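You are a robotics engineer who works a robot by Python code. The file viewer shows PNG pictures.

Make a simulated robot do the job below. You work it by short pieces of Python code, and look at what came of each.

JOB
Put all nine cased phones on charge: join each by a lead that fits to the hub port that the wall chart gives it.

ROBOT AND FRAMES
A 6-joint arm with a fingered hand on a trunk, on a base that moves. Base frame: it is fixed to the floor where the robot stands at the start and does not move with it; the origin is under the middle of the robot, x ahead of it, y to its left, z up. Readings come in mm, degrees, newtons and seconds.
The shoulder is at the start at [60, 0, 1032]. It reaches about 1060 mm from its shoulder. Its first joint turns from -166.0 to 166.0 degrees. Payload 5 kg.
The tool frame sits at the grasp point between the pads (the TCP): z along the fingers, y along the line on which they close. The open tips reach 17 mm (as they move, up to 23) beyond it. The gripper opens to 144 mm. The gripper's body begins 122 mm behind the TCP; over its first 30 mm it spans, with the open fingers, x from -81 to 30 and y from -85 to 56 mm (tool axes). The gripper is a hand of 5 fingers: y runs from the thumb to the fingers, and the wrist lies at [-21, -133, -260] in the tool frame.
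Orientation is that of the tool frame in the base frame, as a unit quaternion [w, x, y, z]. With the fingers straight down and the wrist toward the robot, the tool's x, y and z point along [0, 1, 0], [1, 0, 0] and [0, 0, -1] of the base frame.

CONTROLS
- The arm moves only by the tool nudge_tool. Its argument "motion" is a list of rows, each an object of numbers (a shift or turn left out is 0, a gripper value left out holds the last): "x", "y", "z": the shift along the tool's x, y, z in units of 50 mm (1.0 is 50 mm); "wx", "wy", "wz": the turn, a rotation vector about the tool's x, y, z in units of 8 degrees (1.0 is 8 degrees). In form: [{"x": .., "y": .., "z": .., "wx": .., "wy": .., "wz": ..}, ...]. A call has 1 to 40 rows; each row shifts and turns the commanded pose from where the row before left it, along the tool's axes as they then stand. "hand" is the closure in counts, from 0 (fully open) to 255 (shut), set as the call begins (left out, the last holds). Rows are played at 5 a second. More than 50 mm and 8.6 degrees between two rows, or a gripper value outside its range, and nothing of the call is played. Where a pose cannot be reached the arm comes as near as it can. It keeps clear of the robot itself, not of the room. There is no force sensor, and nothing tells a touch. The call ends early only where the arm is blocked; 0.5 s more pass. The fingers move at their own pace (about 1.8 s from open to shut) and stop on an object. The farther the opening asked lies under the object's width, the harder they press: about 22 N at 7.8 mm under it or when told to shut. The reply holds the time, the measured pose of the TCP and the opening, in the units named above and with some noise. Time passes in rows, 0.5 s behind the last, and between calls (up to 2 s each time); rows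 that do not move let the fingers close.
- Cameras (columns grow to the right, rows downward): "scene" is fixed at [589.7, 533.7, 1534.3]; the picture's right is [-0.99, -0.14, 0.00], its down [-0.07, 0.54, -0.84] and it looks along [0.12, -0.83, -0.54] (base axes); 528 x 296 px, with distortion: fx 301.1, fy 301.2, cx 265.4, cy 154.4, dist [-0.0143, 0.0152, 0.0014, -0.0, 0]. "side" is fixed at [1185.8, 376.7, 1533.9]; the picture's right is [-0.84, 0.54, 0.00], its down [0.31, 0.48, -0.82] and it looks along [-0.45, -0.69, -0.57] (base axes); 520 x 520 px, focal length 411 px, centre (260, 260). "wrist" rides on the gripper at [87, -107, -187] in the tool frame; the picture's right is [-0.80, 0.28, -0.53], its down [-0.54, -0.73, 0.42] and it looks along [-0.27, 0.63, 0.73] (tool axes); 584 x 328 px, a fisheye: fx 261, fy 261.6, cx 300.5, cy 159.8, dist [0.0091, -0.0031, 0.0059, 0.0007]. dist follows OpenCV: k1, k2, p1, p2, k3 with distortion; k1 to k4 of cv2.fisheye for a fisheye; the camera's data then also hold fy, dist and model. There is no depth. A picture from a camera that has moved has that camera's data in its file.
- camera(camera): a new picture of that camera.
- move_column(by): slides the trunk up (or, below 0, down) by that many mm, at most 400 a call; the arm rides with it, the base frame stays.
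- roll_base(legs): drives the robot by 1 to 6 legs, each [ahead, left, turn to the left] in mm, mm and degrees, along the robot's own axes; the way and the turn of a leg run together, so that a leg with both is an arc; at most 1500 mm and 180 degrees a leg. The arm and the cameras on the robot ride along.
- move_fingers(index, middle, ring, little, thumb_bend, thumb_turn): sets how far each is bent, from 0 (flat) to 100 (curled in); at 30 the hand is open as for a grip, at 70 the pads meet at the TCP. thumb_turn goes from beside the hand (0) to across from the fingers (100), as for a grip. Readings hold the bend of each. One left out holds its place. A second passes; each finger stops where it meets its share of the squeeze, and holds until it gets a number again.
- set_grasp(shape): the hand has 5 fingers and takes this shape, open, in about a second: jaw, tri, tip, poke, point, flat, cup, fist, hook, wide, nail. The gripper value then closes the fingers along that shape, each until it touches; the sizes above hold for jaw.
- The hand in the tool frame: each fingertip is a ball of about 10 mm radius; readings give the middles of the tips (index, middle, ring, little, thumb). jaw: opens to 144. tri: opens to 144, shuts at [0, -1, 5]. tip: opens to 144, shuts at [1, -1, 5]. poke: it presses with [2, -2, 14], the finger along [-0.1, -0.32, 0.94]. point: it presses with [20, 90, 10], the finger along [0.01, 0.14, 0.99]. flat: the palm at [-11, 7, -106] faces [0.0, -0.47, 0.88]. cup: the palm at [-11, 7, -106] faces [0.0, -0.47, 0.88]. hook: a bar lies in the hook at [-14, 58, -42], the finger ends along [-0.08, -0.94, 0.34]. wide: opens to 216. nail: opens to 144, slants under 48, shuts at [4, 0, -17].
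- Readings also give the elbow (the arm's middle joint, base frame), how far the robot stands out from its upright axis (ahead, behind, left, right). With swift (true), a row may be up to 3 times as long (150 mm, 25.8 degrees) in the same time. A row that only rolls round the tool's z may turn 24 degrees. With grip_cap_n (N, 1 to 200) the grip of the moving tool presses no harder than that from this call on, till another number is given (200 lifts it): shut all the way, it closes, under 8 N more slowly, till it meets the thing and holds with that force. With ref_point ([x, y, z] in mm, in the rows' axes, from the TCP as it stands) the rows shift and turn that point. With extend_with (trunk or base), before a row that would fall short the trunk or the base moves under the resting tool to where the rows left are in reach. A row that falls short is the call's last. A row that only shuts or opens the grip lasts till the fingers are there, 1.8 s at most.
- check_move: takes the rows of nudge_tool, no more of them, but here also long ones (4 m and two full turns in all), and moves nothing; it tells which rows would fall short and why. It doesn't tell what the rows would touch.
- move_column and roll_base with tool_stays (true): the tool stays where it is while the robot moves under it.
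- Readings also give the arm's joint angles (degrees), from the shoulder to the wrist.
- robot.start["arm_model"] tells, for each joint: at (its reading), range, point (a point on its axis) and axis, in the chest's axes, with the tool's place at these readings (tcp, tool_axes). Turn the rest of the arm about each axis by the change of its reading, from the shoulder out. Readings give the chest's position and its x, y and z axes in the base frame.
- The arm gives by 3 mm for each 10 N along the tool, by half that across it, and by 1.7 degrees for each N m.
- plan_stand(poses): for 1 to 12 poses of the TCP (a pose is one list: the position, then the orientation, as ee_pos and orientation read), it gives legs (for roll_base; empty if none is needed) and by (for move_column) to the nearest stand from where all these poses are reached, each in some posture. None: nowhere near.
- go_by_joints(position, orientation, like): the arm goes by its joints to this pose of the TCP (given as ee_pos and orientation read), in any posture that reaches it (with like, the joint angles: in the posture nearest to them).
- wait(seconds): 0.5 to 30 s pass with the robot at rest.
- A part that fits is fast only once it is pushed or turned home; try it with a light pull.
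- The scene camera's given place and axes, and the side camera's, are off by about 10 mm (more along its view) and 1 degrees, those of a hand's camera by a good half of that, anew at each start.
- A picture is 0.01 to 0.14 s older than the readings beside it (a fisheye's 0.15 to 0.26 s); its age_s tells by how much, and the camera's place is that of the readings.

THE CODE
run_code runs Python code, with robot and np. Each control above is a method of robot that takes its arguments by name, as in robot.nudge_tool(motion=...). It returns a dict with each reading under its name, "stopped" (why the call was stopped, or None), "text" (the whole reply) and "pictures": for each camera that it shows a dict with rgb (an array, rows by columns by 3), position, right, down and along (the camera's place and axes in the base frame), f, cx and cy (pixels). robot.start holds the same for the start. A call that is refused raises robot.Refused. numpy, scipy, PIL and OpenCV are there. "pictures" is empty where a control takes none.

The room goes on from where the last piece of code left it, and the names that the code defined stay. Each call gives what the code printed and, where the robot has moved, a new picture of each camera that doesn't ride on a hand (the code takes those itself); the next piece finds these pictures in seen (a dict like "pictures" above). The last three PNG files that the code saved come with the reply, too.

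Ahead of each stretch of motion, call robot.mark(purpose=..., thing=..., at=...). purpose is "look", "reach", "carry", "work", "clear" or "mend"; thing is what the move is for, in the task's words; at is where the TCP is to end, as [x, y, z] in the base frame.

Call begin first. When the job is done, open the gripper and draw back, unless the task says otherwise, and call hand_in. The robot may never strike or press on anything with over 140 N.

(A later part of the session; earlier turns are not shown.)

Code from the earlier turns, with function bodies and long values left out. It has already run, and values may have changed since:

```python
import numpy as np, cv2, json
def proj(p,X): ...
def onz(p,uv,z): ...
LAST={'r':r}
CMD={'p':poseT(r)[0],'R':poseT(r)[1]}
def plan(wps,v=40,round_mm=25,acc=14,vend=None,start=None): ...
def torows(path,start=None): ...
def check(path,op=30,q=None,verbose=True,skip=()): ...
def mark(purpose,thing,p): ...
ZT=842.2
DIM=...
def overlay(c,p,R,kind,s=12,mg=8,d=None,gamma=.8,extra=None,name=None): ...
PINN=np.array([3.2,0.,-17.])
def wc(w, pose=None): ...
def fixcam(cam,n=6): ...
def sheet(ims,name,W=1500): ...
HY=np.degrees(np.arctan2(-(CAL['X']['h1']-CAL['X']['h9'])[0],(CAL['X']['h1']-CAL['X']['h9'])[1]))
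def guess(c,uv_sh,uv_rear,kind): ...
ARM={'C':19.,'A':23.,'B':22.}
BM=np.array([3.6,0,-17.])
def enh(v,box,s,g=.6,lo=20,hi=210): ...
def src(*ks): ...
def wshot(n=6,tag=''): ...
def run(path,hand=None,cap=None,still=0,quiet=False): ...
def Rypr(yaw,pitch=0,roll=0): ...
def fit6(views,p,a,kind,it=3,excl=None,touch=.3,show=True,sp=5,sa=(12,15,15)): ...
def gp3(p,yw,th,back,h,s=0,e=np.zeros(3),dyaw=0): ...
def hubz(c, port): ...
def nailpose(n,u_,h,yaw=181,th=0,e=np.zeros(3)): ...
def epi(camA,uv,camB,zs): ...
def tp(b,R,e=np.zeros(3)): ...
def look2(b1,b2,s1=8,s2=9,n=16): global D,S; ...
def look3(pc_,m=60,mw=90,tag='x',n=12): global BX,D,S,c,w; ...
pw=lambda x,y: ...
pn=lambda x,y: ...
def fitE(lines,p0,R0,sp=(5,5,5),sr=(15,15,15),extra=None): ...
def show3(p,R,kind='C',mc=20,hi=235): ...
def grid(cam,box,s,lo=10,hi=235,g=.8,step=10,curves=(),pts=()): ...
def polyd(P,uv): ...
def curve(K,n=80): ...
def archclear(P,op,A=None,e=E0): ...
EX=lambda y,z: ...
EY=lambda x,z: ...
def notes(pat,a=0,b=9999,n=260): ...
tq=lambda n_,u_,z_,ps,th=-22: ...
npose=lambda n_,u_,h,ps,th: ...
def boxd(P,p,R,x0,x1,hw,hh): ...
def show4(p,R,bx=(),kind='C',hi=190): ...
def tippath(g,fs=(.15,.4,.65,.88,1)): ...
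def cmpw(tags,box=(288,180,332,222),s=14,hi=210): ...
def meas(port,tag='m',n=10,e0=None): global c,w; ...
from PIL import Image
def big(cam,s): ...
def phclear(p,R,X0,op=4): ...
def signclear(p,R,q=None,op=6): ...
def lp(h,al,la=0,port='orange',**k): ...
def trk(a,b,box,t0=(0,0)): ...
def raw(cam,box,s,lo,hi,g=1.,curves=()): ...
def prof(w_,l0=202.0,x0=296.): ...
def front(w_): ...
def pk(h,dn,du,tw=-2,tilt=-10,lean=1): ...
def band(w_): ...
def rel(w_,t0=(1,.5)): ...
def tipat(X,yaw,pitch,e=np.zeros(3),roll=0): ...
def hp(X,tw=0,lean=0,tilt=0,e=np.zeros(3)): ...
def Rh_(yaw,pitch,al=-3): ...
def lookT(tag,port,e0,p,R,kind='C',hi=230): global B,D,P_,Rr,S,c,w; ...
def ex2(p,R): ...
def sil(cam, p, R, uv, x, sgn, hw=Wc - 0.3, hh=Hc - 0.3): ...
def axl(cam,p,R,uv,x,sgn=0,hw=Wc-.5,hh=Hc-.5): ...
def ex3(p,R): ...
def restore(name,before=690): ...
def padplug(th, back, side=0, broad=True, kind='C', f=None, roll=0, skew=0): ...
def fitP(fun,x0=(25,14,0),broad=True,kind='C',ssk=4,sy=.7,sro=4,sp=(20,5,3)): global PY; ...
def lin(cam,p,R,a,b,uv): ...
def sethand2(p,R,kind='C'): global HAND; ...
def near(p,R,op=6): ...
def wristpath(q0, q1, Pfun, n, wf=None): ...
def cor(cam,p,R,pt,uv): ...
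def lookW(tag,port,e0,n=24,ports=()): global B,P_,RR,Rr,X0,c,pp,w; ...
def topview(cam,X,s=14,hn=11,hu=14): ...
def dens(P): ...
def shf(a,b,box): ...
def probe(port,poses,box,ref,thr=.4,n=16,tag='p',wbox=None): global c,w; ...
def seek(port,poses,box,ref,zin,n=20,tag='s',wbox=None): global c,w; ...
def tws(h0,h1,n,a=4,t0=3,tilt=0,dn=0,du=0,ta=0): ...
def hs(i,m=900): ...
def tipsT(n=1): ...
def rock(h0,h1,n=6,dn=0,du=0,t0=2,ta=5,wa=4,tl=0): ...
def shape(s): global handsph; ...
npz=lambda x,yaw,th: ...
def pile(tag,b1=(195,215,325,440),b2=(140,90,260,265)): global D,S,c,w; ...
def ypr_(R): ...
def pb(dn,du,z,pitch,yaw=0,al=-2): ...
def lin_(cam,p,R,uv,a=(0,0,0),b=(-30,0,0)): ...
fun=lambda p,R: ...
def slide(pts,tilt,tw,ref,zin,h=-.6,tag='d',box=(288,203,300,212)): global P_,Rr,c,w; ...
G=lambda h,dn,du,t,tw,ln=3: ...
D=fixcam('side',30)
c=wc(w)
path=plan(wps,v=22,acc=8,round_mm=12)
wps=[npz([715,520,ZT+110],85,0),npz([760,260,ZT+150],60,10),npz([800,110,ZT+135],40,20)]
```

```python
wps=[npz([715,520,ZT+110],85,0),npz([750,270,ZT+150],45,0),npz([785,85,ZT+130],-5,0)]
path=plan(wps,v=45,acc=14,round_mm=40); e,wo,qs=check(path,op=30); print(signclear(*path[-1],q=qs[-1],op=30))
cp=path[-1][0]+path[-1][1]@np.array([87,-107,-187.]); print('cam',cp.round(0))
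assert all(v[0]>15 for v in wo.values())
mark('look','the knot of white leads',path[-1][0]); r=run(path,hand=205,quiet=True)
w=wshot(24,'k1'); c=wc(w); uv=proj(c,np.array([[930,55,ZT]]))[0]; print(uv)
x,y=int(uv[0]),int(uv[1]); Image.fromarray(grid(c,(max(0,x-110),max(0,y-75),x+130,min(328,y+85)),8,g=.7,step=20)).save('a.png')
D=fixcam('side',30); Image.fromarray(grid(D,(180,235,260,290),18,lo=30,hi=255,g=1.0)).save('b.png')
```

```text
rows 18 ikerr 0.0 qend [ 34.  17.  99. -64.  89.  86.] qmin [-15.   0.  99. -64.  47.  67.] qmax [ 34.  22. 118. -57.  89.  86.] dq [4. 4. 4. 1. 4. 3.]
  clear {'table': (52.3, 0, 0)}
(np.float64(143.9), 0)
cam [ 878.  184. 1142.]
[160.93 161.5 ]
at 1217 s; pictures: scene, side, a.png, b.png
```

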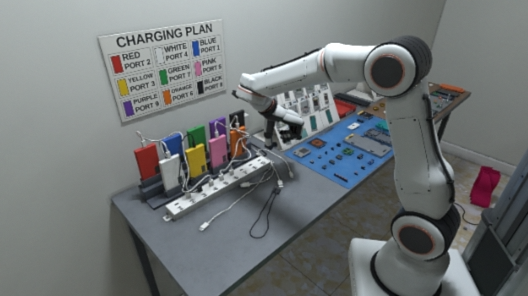

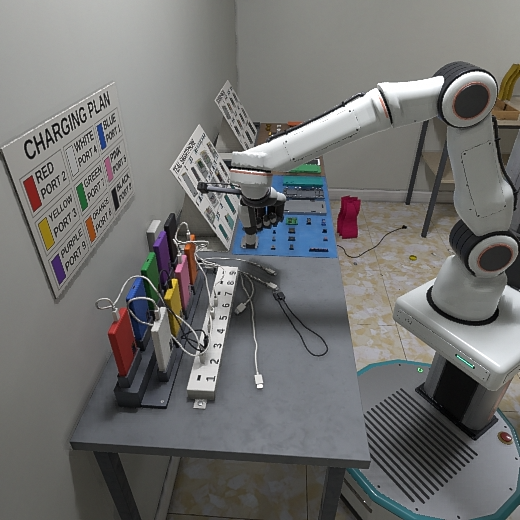

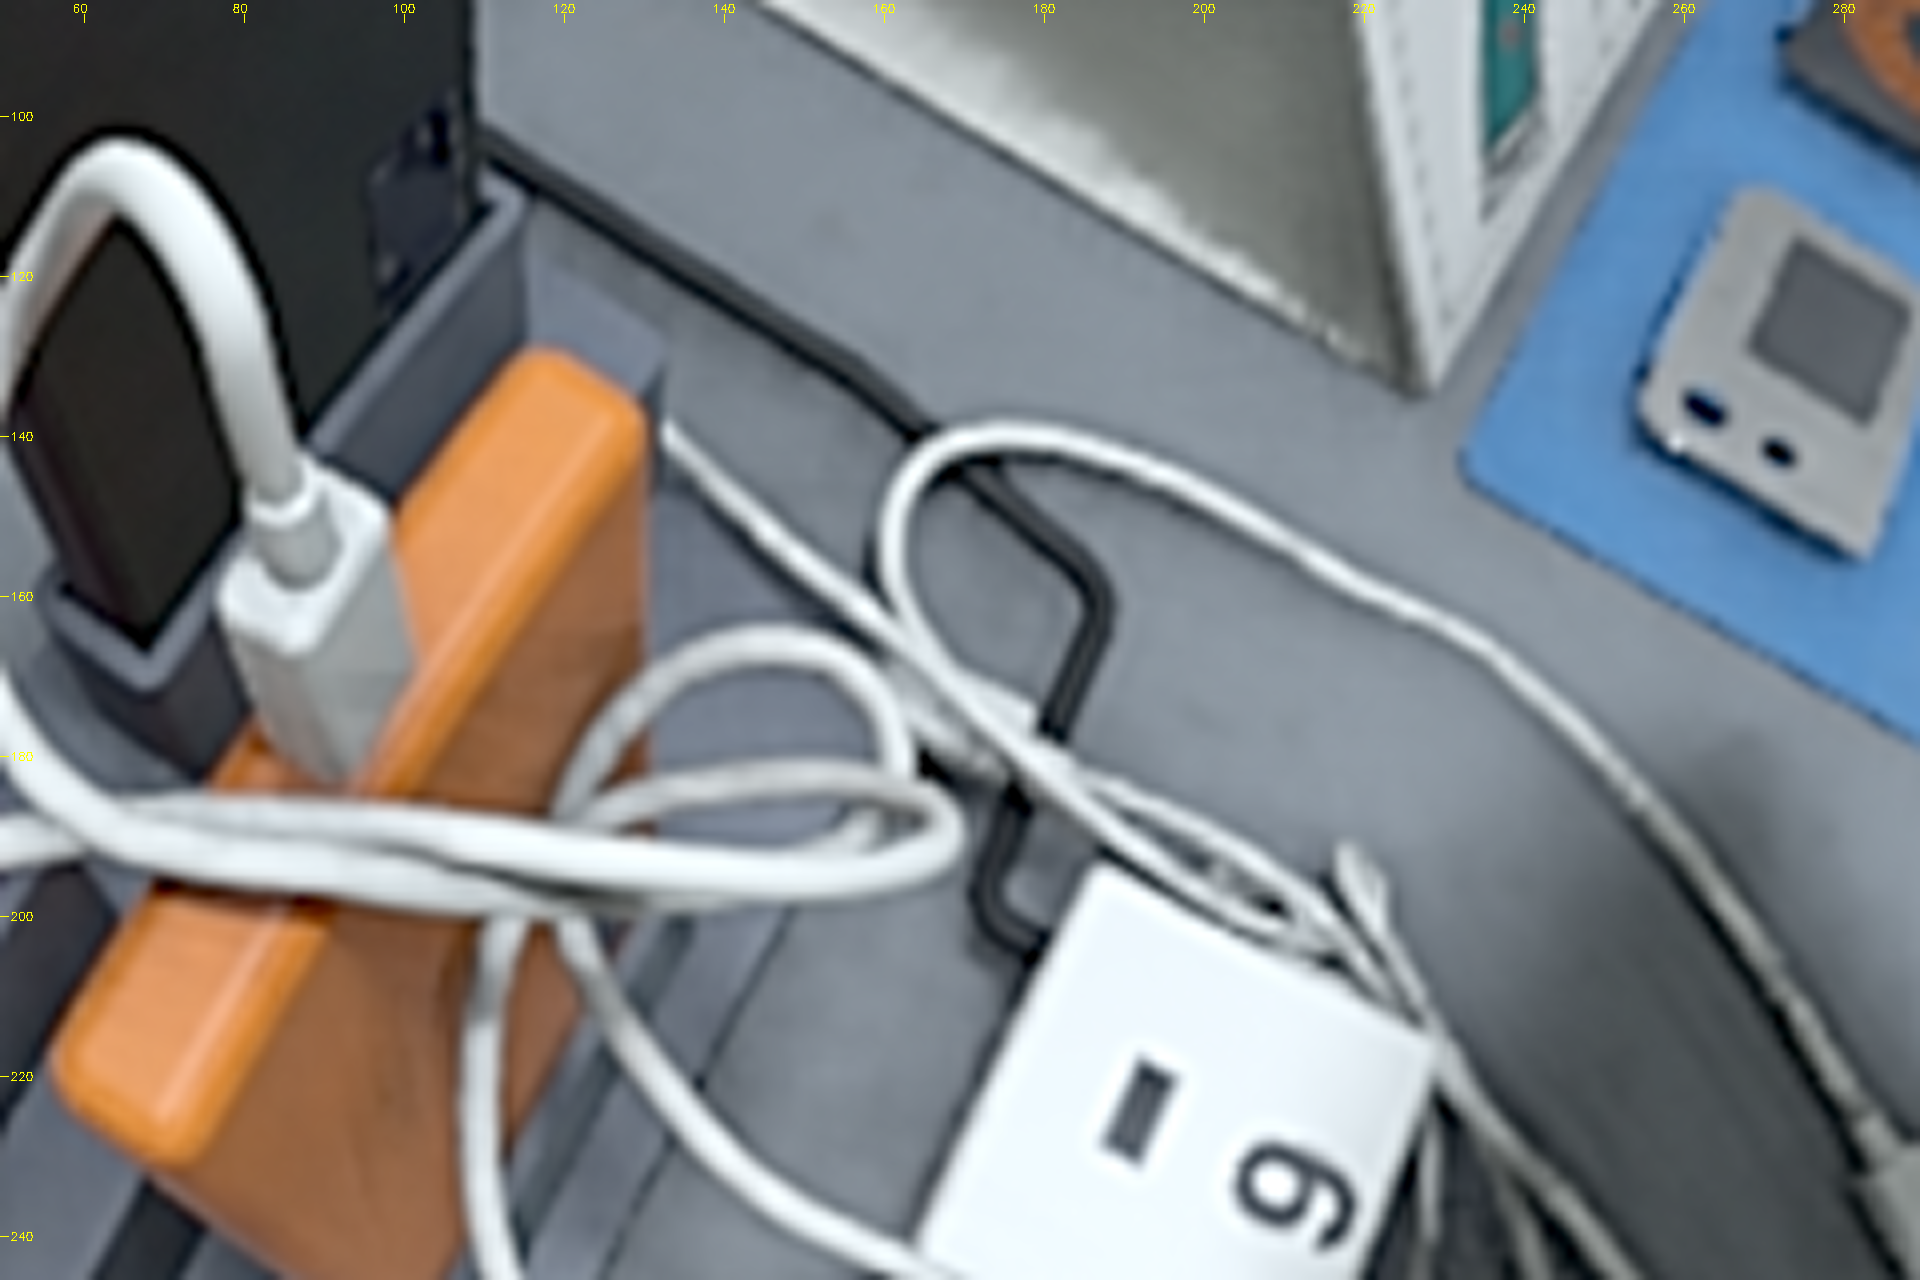

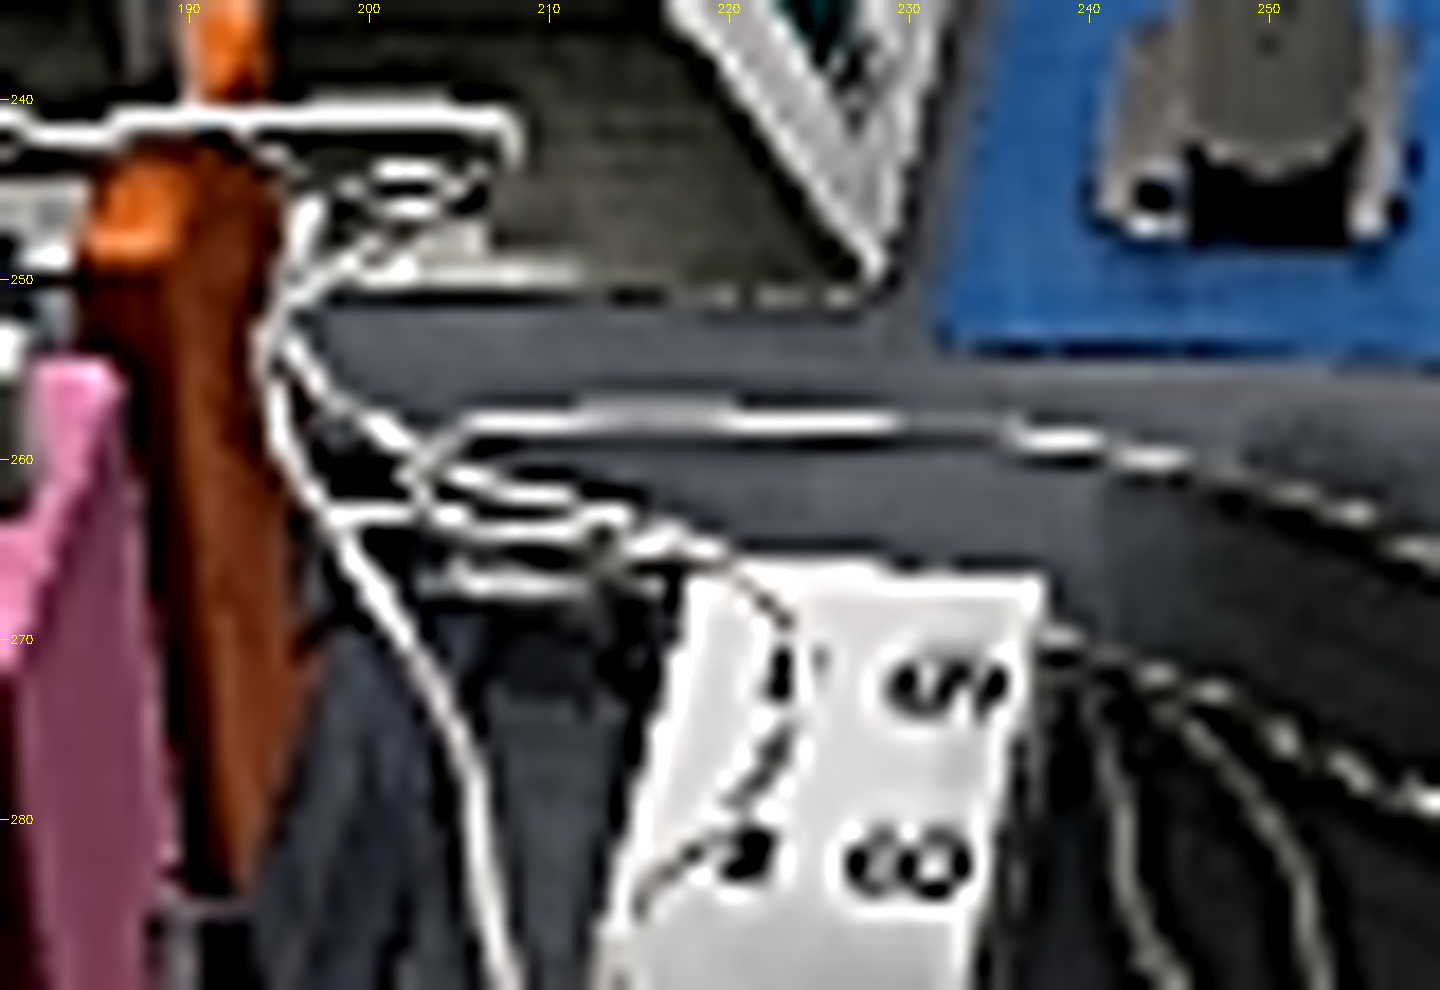

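```python
import linecache
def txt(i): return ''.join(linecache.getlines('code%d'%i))
L=[i for i in range(400,785) if "'h6'" in txt(i) or 'deep(' in txt(i)]; print(L)
j=max(i for i in L if 'deep(' in txt(i) and 'run(' in txt(i) and i<775); print(j)
out=''
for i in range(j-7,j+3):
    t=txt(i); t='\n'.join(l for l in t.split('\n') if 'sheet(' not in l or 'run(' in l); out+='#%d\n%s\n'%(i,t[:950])
print(out[-7400:])
```

```text
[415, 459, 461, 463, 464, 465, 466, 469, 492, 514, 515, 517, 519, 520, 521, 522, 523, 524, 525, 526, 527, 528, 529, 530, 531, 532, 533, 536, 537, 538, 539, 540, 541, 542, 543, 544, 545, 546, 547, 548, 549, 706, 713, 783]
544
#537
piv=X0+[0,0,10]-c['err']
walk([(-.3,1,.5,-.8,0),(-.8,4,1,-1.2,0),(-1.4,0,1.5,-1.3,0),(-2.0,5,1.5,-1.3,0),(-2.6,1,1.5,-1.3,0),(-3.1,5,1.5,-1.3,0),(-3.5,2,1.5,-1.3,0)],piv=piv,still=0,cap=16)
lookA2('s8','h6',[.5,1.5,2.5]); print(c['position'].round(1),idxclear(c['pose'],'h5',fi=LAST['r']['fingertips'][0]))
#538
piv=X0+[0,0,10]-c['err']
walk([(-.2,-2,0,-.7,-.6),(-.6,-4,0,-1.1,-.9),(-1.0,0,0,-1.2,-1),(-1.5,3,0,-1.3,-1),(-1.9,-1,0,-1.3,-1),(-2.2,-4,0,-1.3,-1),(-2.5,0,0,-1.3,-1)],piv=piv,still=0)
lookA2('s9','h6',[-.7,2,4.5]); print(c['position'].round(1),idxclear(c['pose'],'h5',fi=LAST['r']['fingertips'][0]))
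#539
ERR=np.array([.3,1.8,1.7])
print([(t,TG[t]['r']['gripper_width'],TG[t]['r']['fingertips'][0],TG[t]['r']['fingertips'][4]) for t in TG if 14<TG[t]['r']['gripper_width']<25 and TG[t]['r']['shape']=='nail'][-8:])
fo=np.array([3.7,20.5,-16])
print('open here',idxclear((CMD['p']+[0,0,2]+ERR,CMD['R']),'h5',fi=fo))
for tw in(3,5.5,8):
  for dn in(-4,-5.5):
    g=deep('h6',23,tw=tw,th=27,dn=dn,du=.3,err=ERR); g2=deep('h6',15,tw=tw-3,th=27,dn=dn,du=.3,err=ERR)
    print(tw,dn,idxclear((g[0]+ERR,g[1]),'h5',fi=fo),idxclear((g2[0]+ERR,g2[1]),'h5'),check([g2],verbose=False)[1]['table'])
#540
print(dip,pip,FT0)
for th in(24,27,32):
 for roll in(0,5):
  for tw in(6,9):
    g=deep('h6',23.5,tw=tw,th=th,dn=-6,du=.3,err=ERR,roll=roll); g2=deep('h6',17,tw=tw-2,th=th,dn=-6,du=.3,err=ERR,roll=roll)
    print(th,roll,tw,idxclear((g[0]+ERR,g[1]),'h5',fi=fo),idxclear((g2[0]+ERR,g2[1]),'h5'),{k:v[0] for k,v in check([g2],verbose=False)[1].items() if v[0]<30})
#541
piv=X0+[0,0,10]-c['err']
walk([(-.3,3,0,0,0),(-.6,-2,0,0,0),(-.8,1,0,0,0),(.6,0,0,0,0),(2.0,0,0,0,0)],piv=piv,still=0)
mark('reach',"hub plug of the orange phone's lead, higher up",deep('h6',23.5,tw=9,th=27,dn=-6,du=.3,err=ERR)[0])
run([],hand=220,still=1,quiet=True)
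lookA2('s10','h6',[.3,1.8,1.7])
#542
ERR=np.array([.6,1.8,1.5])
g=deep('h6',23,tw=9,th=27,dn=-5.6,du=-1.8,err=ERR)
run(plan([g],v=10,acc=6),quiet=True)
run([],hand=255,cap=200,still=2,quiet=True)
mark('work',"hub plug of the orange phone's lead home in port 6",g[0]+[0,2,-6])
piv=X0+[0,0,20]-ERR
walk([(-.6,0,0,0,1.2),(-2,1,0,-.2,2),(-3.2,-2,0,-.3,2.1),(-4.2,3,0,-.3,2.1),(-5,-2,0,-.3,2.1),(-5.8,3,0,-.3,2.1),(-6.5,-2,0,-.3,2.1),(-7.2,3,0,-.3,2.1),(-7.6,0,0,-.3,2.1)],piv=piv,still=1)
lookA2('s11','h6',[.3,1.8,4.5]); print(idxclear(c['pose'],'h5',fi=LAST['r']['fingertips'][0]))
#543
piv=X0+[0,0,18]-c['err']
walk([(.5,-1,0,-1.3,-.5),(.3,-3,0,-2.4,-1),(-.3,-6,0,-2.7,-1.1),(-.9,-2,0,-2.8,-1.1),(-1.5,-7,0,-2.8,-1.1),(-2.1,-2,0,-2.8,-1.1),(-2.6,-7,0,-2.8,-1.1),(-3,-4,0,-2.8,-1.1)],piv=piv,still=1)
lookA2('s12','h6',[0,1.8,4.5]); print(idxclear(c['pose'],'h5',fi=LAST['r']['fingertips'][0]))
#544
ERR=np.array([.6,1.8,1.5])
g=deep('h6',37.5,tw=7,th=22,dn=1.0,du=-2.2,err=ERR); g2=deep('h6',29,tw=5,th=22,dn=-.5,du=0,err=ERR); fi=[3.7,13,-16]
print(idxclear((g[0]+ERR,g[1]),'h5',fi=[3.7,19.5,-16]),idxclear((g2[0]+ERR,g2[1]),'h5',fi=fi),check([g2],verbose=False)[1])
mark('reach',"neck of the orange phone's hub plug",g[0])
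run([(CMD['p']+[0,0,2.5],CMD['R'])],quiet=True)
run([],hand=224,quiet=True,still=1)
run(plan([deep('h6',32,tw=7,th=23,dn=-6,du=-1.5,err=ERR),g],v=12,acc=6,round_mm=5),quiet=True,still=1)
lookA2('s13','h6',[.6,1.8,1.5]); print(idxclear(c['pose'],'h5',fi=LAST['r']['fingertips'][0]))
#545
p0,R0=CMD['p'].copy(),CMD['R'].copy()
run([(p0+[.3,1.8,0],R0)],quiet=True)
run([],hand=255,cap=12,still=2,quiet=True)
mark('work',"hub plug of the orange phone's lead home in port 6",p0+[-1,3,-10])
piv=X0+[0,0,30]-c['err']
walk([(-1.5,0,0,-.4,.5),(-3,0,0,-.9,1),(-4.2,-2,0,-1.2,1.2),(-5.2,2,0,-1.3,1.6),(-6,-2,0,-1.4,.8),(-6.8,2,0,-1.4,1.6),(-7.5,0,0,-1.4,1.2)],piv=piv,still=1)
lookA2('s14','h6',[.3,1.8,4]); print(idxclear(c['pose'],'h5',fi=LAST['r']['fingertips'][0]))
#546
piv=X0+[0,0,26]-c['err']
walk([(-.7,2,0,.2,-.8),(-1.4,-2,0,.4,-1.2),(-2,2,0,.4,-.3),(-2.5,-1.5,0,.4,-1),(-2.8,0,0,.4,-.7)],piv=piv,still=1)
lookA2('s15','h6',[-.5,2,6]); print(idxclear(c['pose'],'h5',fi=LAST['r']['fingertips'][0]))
at 1217 s; pictures: none, as the robot has not moved
```

```python
out=''
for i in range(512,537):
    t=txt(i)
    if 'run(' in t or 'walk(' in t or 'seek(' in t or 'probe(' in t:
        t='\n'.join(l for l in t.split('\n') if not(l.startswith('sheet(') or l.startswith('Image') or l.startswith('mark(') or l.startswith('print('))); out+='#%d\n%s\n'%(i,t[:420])
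print(out[-4600:])
for nm in ['lookA2','inspose','Rinsert','loc2','idxclear']: print((src.__call__(nm) or ''))
print(DIM,HY,BM,PINN,ARM)
```

```text
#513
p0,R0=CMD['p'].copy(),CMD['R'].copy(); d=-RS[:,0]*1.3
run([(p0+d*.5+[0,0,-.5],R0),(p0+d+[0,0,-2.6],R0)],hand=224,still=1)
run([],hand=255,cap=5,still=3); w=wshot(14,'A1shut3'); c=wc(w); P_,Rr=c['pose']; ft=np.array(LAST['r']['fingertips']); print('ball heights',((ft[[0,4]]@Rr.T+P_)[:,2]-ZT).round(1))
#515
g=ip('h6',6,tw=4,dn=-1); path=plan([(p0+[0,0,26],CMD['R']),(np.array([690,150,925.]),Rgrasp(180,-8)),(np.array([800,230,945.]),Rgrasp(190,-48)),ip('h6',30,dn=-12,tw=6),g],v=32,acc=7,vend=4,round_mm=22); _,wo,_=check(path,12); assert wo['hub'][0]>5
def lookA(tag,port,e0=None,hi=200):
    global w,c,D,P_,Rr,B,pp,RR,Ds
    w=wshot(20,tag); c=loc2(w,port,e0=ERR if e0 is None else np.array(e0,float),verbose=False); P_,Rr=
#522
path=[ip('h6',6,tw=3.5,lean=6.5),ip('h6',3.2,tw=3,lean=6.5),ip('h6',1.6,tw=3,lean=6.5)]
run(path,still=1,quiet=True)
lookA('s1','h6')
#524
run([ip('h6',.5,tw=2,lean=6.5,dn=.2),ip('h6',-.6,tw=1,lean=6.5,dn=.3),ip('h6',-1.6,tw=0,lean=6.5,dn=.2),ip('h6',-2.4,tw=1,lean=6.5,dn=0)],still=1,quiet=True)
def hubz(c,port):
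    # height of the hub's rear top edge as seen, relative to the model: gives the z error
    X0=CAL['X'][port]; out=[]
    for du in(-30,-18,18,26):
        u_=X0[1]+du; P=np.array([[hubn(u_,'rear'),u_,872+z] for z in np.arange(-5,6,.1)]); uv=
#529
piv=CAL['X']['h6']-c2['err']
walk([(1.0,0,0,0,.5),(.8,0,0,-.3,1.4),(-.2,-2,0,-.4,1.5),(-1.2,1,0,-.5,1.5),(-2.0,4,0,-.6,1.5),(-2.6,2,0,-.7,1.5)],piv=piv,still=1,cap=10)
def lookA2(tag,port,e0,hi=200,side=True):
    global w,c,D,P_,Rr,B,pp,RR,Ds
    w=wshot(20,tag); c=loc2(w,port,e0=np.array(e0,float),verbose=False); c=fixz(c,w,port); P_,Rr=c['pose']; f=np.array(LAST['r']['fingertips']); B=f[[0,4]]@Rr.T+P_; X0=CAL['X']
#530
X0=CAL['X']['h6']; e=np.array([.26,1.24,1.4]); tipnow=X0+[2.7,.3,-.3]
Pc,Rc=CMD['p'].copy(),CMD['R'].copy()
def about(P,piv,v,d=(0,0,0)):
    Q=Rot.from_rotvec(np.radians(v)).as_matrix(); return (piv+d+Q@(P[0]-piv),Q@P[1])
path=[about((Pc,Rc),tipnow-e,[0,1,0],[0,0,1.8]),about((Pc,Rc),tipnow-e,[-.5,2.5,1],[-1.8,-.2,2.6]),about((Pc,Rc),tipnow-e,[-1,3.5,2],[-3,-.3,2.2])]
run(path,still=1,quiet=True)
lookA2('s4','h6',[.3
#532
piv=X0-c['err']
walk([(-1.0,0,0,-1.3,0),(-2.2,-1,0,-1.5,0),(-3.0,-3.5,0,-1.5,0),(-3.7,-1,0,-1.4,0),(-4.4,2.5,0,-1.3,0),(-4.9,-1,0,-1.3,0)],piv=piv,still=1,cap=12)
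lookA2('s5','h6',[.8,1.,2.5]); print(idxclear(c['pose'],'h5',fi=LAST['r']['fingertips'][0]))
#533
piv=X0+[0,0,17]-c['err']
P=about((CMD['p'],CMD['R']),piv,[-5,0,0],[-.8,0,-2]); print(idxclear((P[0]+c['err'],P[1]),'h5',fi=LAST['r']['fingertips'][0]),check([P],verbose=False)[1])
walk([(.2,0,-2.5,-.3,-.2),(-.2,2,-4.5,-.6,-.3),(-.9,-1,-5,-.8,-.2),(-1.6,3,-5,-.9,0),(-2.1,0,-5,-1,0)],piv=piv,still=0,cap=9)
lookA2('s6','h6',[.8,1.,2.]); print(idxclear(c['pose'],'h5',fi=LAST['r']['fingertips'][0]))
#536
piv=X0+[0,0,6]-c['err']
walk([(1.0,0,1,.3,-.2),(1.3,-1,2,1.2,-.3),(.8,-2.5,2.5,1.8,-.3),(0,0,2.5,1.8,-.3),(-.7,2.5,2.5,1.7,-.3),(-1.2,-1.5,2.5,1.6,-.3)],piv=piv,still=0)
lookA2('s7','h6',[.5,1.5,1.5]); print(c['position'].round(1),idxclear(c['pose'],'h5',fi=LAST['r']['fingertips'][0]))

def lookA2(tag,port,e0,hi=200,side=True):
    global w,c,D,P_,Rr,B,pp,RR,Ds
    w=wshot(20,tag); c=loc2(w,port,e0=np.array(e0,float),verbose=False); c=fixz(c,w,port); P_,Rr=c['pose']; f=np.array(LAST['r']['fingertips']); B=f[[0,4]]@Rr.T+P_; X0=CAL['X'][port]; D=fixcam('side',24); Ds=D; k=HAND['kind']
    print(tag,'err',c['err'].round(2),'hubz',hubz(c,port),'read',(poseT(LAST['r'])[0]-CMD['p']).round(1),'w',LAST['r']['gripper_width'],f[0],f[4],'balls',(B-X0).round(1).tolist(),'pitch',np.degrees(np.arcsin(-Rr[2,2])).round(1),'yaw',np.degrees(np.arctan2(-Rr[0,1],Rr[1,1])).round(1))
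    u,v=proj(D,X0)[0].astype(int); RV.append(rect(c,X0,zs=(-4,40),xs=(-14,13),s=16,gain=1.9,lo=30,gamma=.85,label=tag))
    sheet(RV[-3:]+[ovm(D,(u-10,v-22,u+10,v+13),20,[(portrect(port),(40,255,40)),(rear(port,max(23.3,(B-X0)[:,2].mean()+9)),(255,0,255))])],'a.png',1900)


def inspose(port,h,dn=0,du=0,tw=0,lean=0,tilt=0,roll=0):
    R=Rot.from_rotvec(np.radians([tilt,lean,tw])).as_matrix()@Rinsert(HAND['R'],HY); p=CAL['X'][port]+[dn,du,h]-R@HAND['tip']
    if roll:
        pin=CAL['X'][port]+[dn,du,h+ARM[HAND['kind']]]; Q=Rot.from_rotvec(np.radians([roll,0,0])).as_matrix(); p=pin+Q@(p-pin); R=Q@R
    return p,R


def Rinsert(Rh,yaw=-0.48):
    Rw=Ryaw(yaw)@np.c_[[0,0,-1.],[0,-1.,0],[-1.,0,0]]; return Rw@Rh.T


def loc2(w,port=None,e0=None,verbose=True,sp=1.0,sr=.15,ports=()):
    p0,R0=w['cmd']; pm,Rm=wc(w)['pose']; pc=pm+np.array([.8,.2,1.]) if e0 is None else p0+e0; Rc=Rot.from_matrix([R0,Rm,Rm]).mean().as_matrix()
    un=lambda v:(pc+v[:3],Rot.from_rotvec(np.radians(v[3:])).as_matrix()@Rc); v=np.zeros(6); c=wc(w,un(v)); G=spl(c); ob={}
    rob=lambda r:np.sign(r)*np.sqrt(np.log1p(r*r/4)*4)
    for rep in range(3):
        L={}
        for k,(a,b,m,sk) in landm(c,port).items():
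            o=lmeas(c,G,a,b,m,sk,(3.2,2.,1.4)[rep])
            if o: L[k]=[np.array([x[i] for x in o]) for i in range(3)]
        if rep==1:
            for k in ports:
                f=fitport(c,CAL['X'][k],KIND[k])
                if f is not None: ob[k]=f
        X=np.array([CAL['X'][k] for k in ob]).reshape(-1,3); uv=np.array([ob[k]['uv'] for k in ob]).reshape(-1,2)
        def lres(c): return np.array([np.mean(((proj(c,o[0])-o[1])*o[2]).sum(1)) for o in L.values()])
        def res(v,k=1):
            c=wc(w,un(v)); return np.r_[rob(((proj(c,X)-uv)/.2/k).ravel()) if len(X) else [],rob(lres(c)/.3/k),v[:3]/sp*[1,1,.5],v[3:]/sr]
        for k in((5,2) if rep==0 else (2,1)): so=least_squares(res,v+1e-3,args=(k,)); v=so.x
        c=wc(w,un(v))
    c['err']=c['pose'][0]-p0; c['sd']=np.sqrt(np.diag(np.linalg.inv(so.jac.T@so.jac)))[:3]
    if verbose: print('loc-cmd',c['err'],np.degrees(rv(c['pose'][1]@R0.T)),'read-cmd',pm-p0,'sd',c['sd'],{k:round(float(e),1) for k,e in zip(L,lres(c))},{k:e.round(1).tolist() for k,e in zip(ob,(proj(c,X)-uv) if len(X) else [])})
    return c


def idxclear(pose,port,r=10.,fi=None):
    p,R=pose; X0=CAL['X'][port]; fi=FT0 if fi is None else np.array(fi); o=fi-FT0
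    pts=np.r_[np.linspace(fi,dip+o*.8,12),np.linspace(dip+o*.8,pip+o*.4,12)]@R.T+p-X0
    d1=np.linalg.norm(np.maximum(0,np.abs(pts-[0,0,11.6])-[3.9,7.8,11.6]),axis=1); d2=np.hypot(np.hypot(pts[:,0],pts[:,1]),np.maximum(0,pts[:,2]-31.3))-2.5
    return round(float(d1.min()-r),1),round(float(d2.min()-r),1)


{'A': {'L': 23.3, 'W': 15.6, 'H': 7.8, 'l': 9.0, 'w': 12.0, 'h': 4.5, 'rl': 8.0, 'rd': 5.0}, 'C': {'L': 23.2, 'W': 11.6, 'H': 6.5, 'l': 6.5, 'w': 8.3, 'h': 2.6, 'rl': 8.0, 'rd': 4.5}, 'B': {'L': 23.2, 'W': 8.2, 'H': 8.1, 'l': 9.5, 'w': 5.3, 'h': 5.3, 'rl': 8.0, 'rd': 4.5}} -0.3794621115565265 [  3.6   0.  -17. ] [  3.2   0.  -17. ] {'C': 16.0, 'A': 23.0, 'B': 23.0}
at 1217 s; pictures: none, as the robot has not moved
```

```python
L=[i for i in range(760,778) if 'gp3(' in txt(i)]; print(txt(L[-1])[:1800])
S=fixcam('scene',24)
p,yw=guess(D,(275,287),(268,283.5),'A'); print(p,yw)
p,a=fit6([D,S],p,[yw,0,0],'A',touch=.3,show=False)
sheet([overlay(x,p,Rypr(*a),'A',s=18,mg=10,gamma=.7) for x in (D,S)]+[grid(c,(250,150,450,328),4,g=.7,step=20,pts=[[p]])],'a.png',1900)
g=gp3(p,a[0],25,13,7.6); hv=(g[0]+g[1]@[-16,0,-34],g[1]); path=plan([npz([750,105,ZT+120],60,8),hv],v=45,round_mm=40); check(path+[g],op=26)
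```

```text
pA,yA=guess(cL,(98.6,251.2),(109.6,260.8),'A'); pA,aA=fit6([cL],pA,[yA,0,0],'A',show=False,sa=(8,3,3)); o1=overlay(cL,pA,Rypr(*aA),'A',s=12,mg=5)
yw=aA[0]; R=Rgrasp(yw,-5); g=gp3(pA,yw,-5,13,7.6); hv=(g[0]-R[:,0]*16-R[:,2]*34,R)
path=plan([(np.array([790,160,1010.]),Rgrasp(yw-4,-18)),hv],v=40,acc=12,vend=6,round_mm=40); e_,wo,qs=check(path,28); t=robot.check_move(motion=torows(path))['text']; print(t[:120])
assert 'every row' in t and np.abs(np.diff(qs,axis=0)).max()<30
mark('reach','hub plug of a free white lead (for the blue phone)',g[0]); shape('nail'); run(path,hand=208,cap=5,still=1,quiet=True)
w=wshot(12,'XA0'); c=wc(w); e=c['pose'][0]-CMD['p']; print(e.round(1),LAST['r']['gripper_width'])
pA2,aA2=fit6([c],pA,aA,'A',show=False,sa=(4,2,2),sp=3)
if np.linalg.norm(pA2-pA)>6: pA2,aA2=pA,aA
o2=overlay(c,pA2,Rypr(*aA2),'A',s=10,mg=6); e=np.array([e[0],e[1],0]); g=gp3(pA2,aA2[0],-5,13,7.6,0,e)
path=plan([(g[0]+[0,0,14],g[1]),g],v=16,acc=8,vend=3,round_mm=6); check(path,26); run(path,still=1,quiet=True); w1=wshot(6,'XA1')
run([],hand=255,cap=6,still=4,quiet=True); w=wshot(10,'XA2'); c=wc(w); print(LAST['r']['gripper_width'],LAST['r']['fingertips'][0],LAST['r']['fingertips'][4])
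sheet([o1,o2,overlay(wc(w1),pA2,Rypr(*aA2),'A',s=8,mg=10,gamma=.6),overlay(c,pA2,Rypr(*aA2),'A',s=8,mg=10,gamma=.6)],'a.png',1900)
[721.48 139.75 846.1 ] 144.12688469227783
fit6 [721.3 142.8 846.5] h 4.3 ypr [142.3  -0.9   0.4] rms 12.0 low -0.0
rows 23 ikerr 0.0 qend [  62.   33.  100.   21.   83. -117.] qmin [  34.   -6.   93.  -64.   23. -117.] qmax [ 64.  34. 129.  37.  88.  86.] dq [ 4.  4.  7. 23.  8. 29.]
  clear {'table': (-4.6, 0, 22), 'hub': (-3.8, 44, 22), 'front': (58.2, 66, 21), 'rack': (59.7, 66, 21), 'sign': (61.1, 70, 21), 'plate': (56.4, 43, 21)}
at 1217 s; pictures: a.png
```

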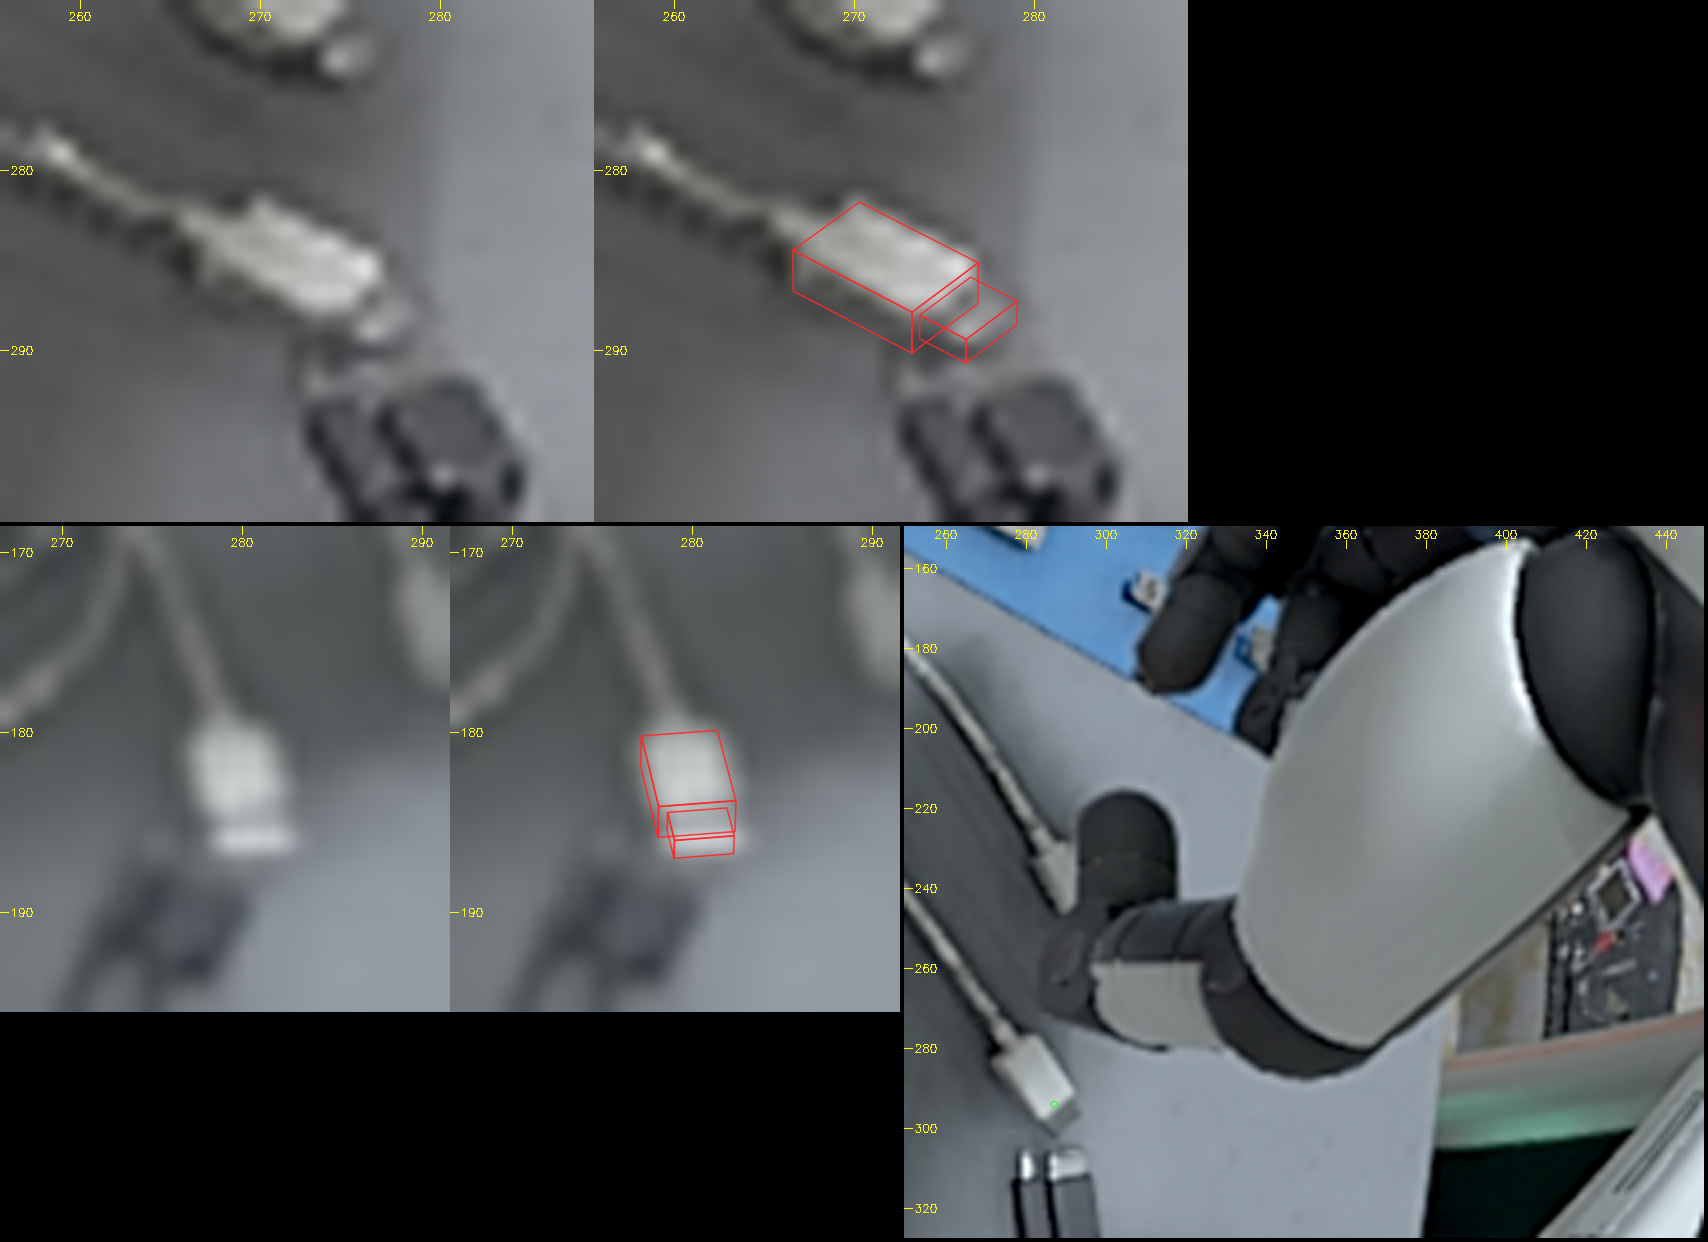

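```python
def npick(pA,aA,kind,th,pre,thing,back=13,h=7.6,op=208,cap=6,dyaw=0,sh=False,v=42):
    global w,c,PK
    yw=aA[0]; g=gp3(pA,yw,th,back,h,dyaw=dyaw); R=g[1]; hv=(g[0]-R[:,0]*16-R[:,2]*34+[0,0,max(0,th)*.2],R)
    path=plan(list(pre)+[hv],v=v,acc=12,vend=6,round_mm=40); e_,wo,qs=check(path+[g],28); t=robot.check_move(motion=torows(path))['text']
    assert 'every row' in t and np.abs(np.diff(qs,axis=0)).max()<32,t[:300]
    assert all(x[0]>2 for k,x in wo.items() if k!='table'),wo
    mark('reach',thing,g[0])
    if sh: shape('nail')
    run(path,hand=op,cap=5,still=1,quiet=True)
    w=wshot(12,'pk0'); c=wc(w); e=c['pose'][0]-CMD['p']; print(e.round(1),LAST['r']['gripper_width'])
    p2,a2=fit6([c],pA,aA,kind,show=False,sa=(4,2,2),sp=3)
    if np.linalg.norm(p2-pA)>6: p2,a2=pA,aA; print('refit refused')
    o2=overlay(c,p2,Rypr(*a2),kind,s=10,mg=6); e=np.array([e[0],e[1],0]); g=gp3(p2,a2[0],th,back,h,0,e,dyaw=dyaw)
    run(plan([(g[0]+[0,0,14],g[1]),g],v=16,acc=8,vend=3,round_mm=6),still=1,quiet=True); w1=wshot(6,'pk1')
    run([],hand=255,cap=cap,still=4,quiet=True); w=wshot(10,'pk2'); c=wc(w); print(LAST['r']['gripper_width'],LAST['r']['fingertips'][0],LAST['r']['fingertips'][4])
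    sheet([o2,overlay(wc(w1),p2,Rypr(*a2),kind,s=8,mg=10,gamma=.6),overlay(c,p2,Rypr(*a2),kind,s=8,mg=10,gamma=.6)],'p.png',1900); PK=(p2,a2); return p2,a2
p,a=fit6([c,D,S],p,a,'A',show=False)
p,a=npick(p,a,'A',5,[npz([750,105,ZT+120],60,3)],'hub plug of a white lead (for the green phone)')
if LAST['r']['gripper_width']>7:
    n0=CMD['p']+CMD['R']@PINN
    wps=[npz(n0+[0,0,22],a[0],5),npz([690,200,ZT+55],135,5),npz([640,330,ZT+60],130,5)]
    path=plan(wps,v=24,acc=8,round_mm=15); e,wo,qs=check(path); mark('carry','white lead for the green phone, off the others',path[-1][0]); run(path,cap=8,quiet=True)
    pile('y1',b1=(170,220,340,420),b2=(170,100,310,250))
```

```text
fit6 [721.  143.7 845.2] h 3.0 ypr [145.3   7.5  -2.3] rms 10.2 low -1.2
rows 25 ikerr 0.0 qend [  60.   21.  113.   32.   63. -126.] qmin [  34.   -6.  100.  -64.   22. -126.] qmax [ 60.  21. 128.  38.  87.  86.] dq [ 2.  3.  5. 18.  7. 24.]
  clear {'table': (-4.9, 0, 24), 'hub': (14.0, 43, 24)}
[ 0.  -2.8 -0.5] 27.2
fit6 [722.5 144.2 841.2] h -1.0 ypr [145.5   0.6  -2.3] rms 10.0 low -5.2
14.5 [3.6, 16.4, -16.9] [3.0, -18.2, -19.5]
rows 12 ikerr 0.0 qend [ 33.  -8. 140.  45.  35. -87.] qmin [  33.   -8.  113.   31.   35. -125.] qmax [ 59.  20. 140.  45.  64. -87.] dq [4. 4. 4. 2. 3. 5.]
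  clear {'table': (3.0, 0, 0), 'hub': (19.2, 32, 0)}
10.9 [5.4, 14.3, -15.4] [3.3, -17.2, -17.4]
at 1229 s; pictures: scene, side, p.png, a.png
```

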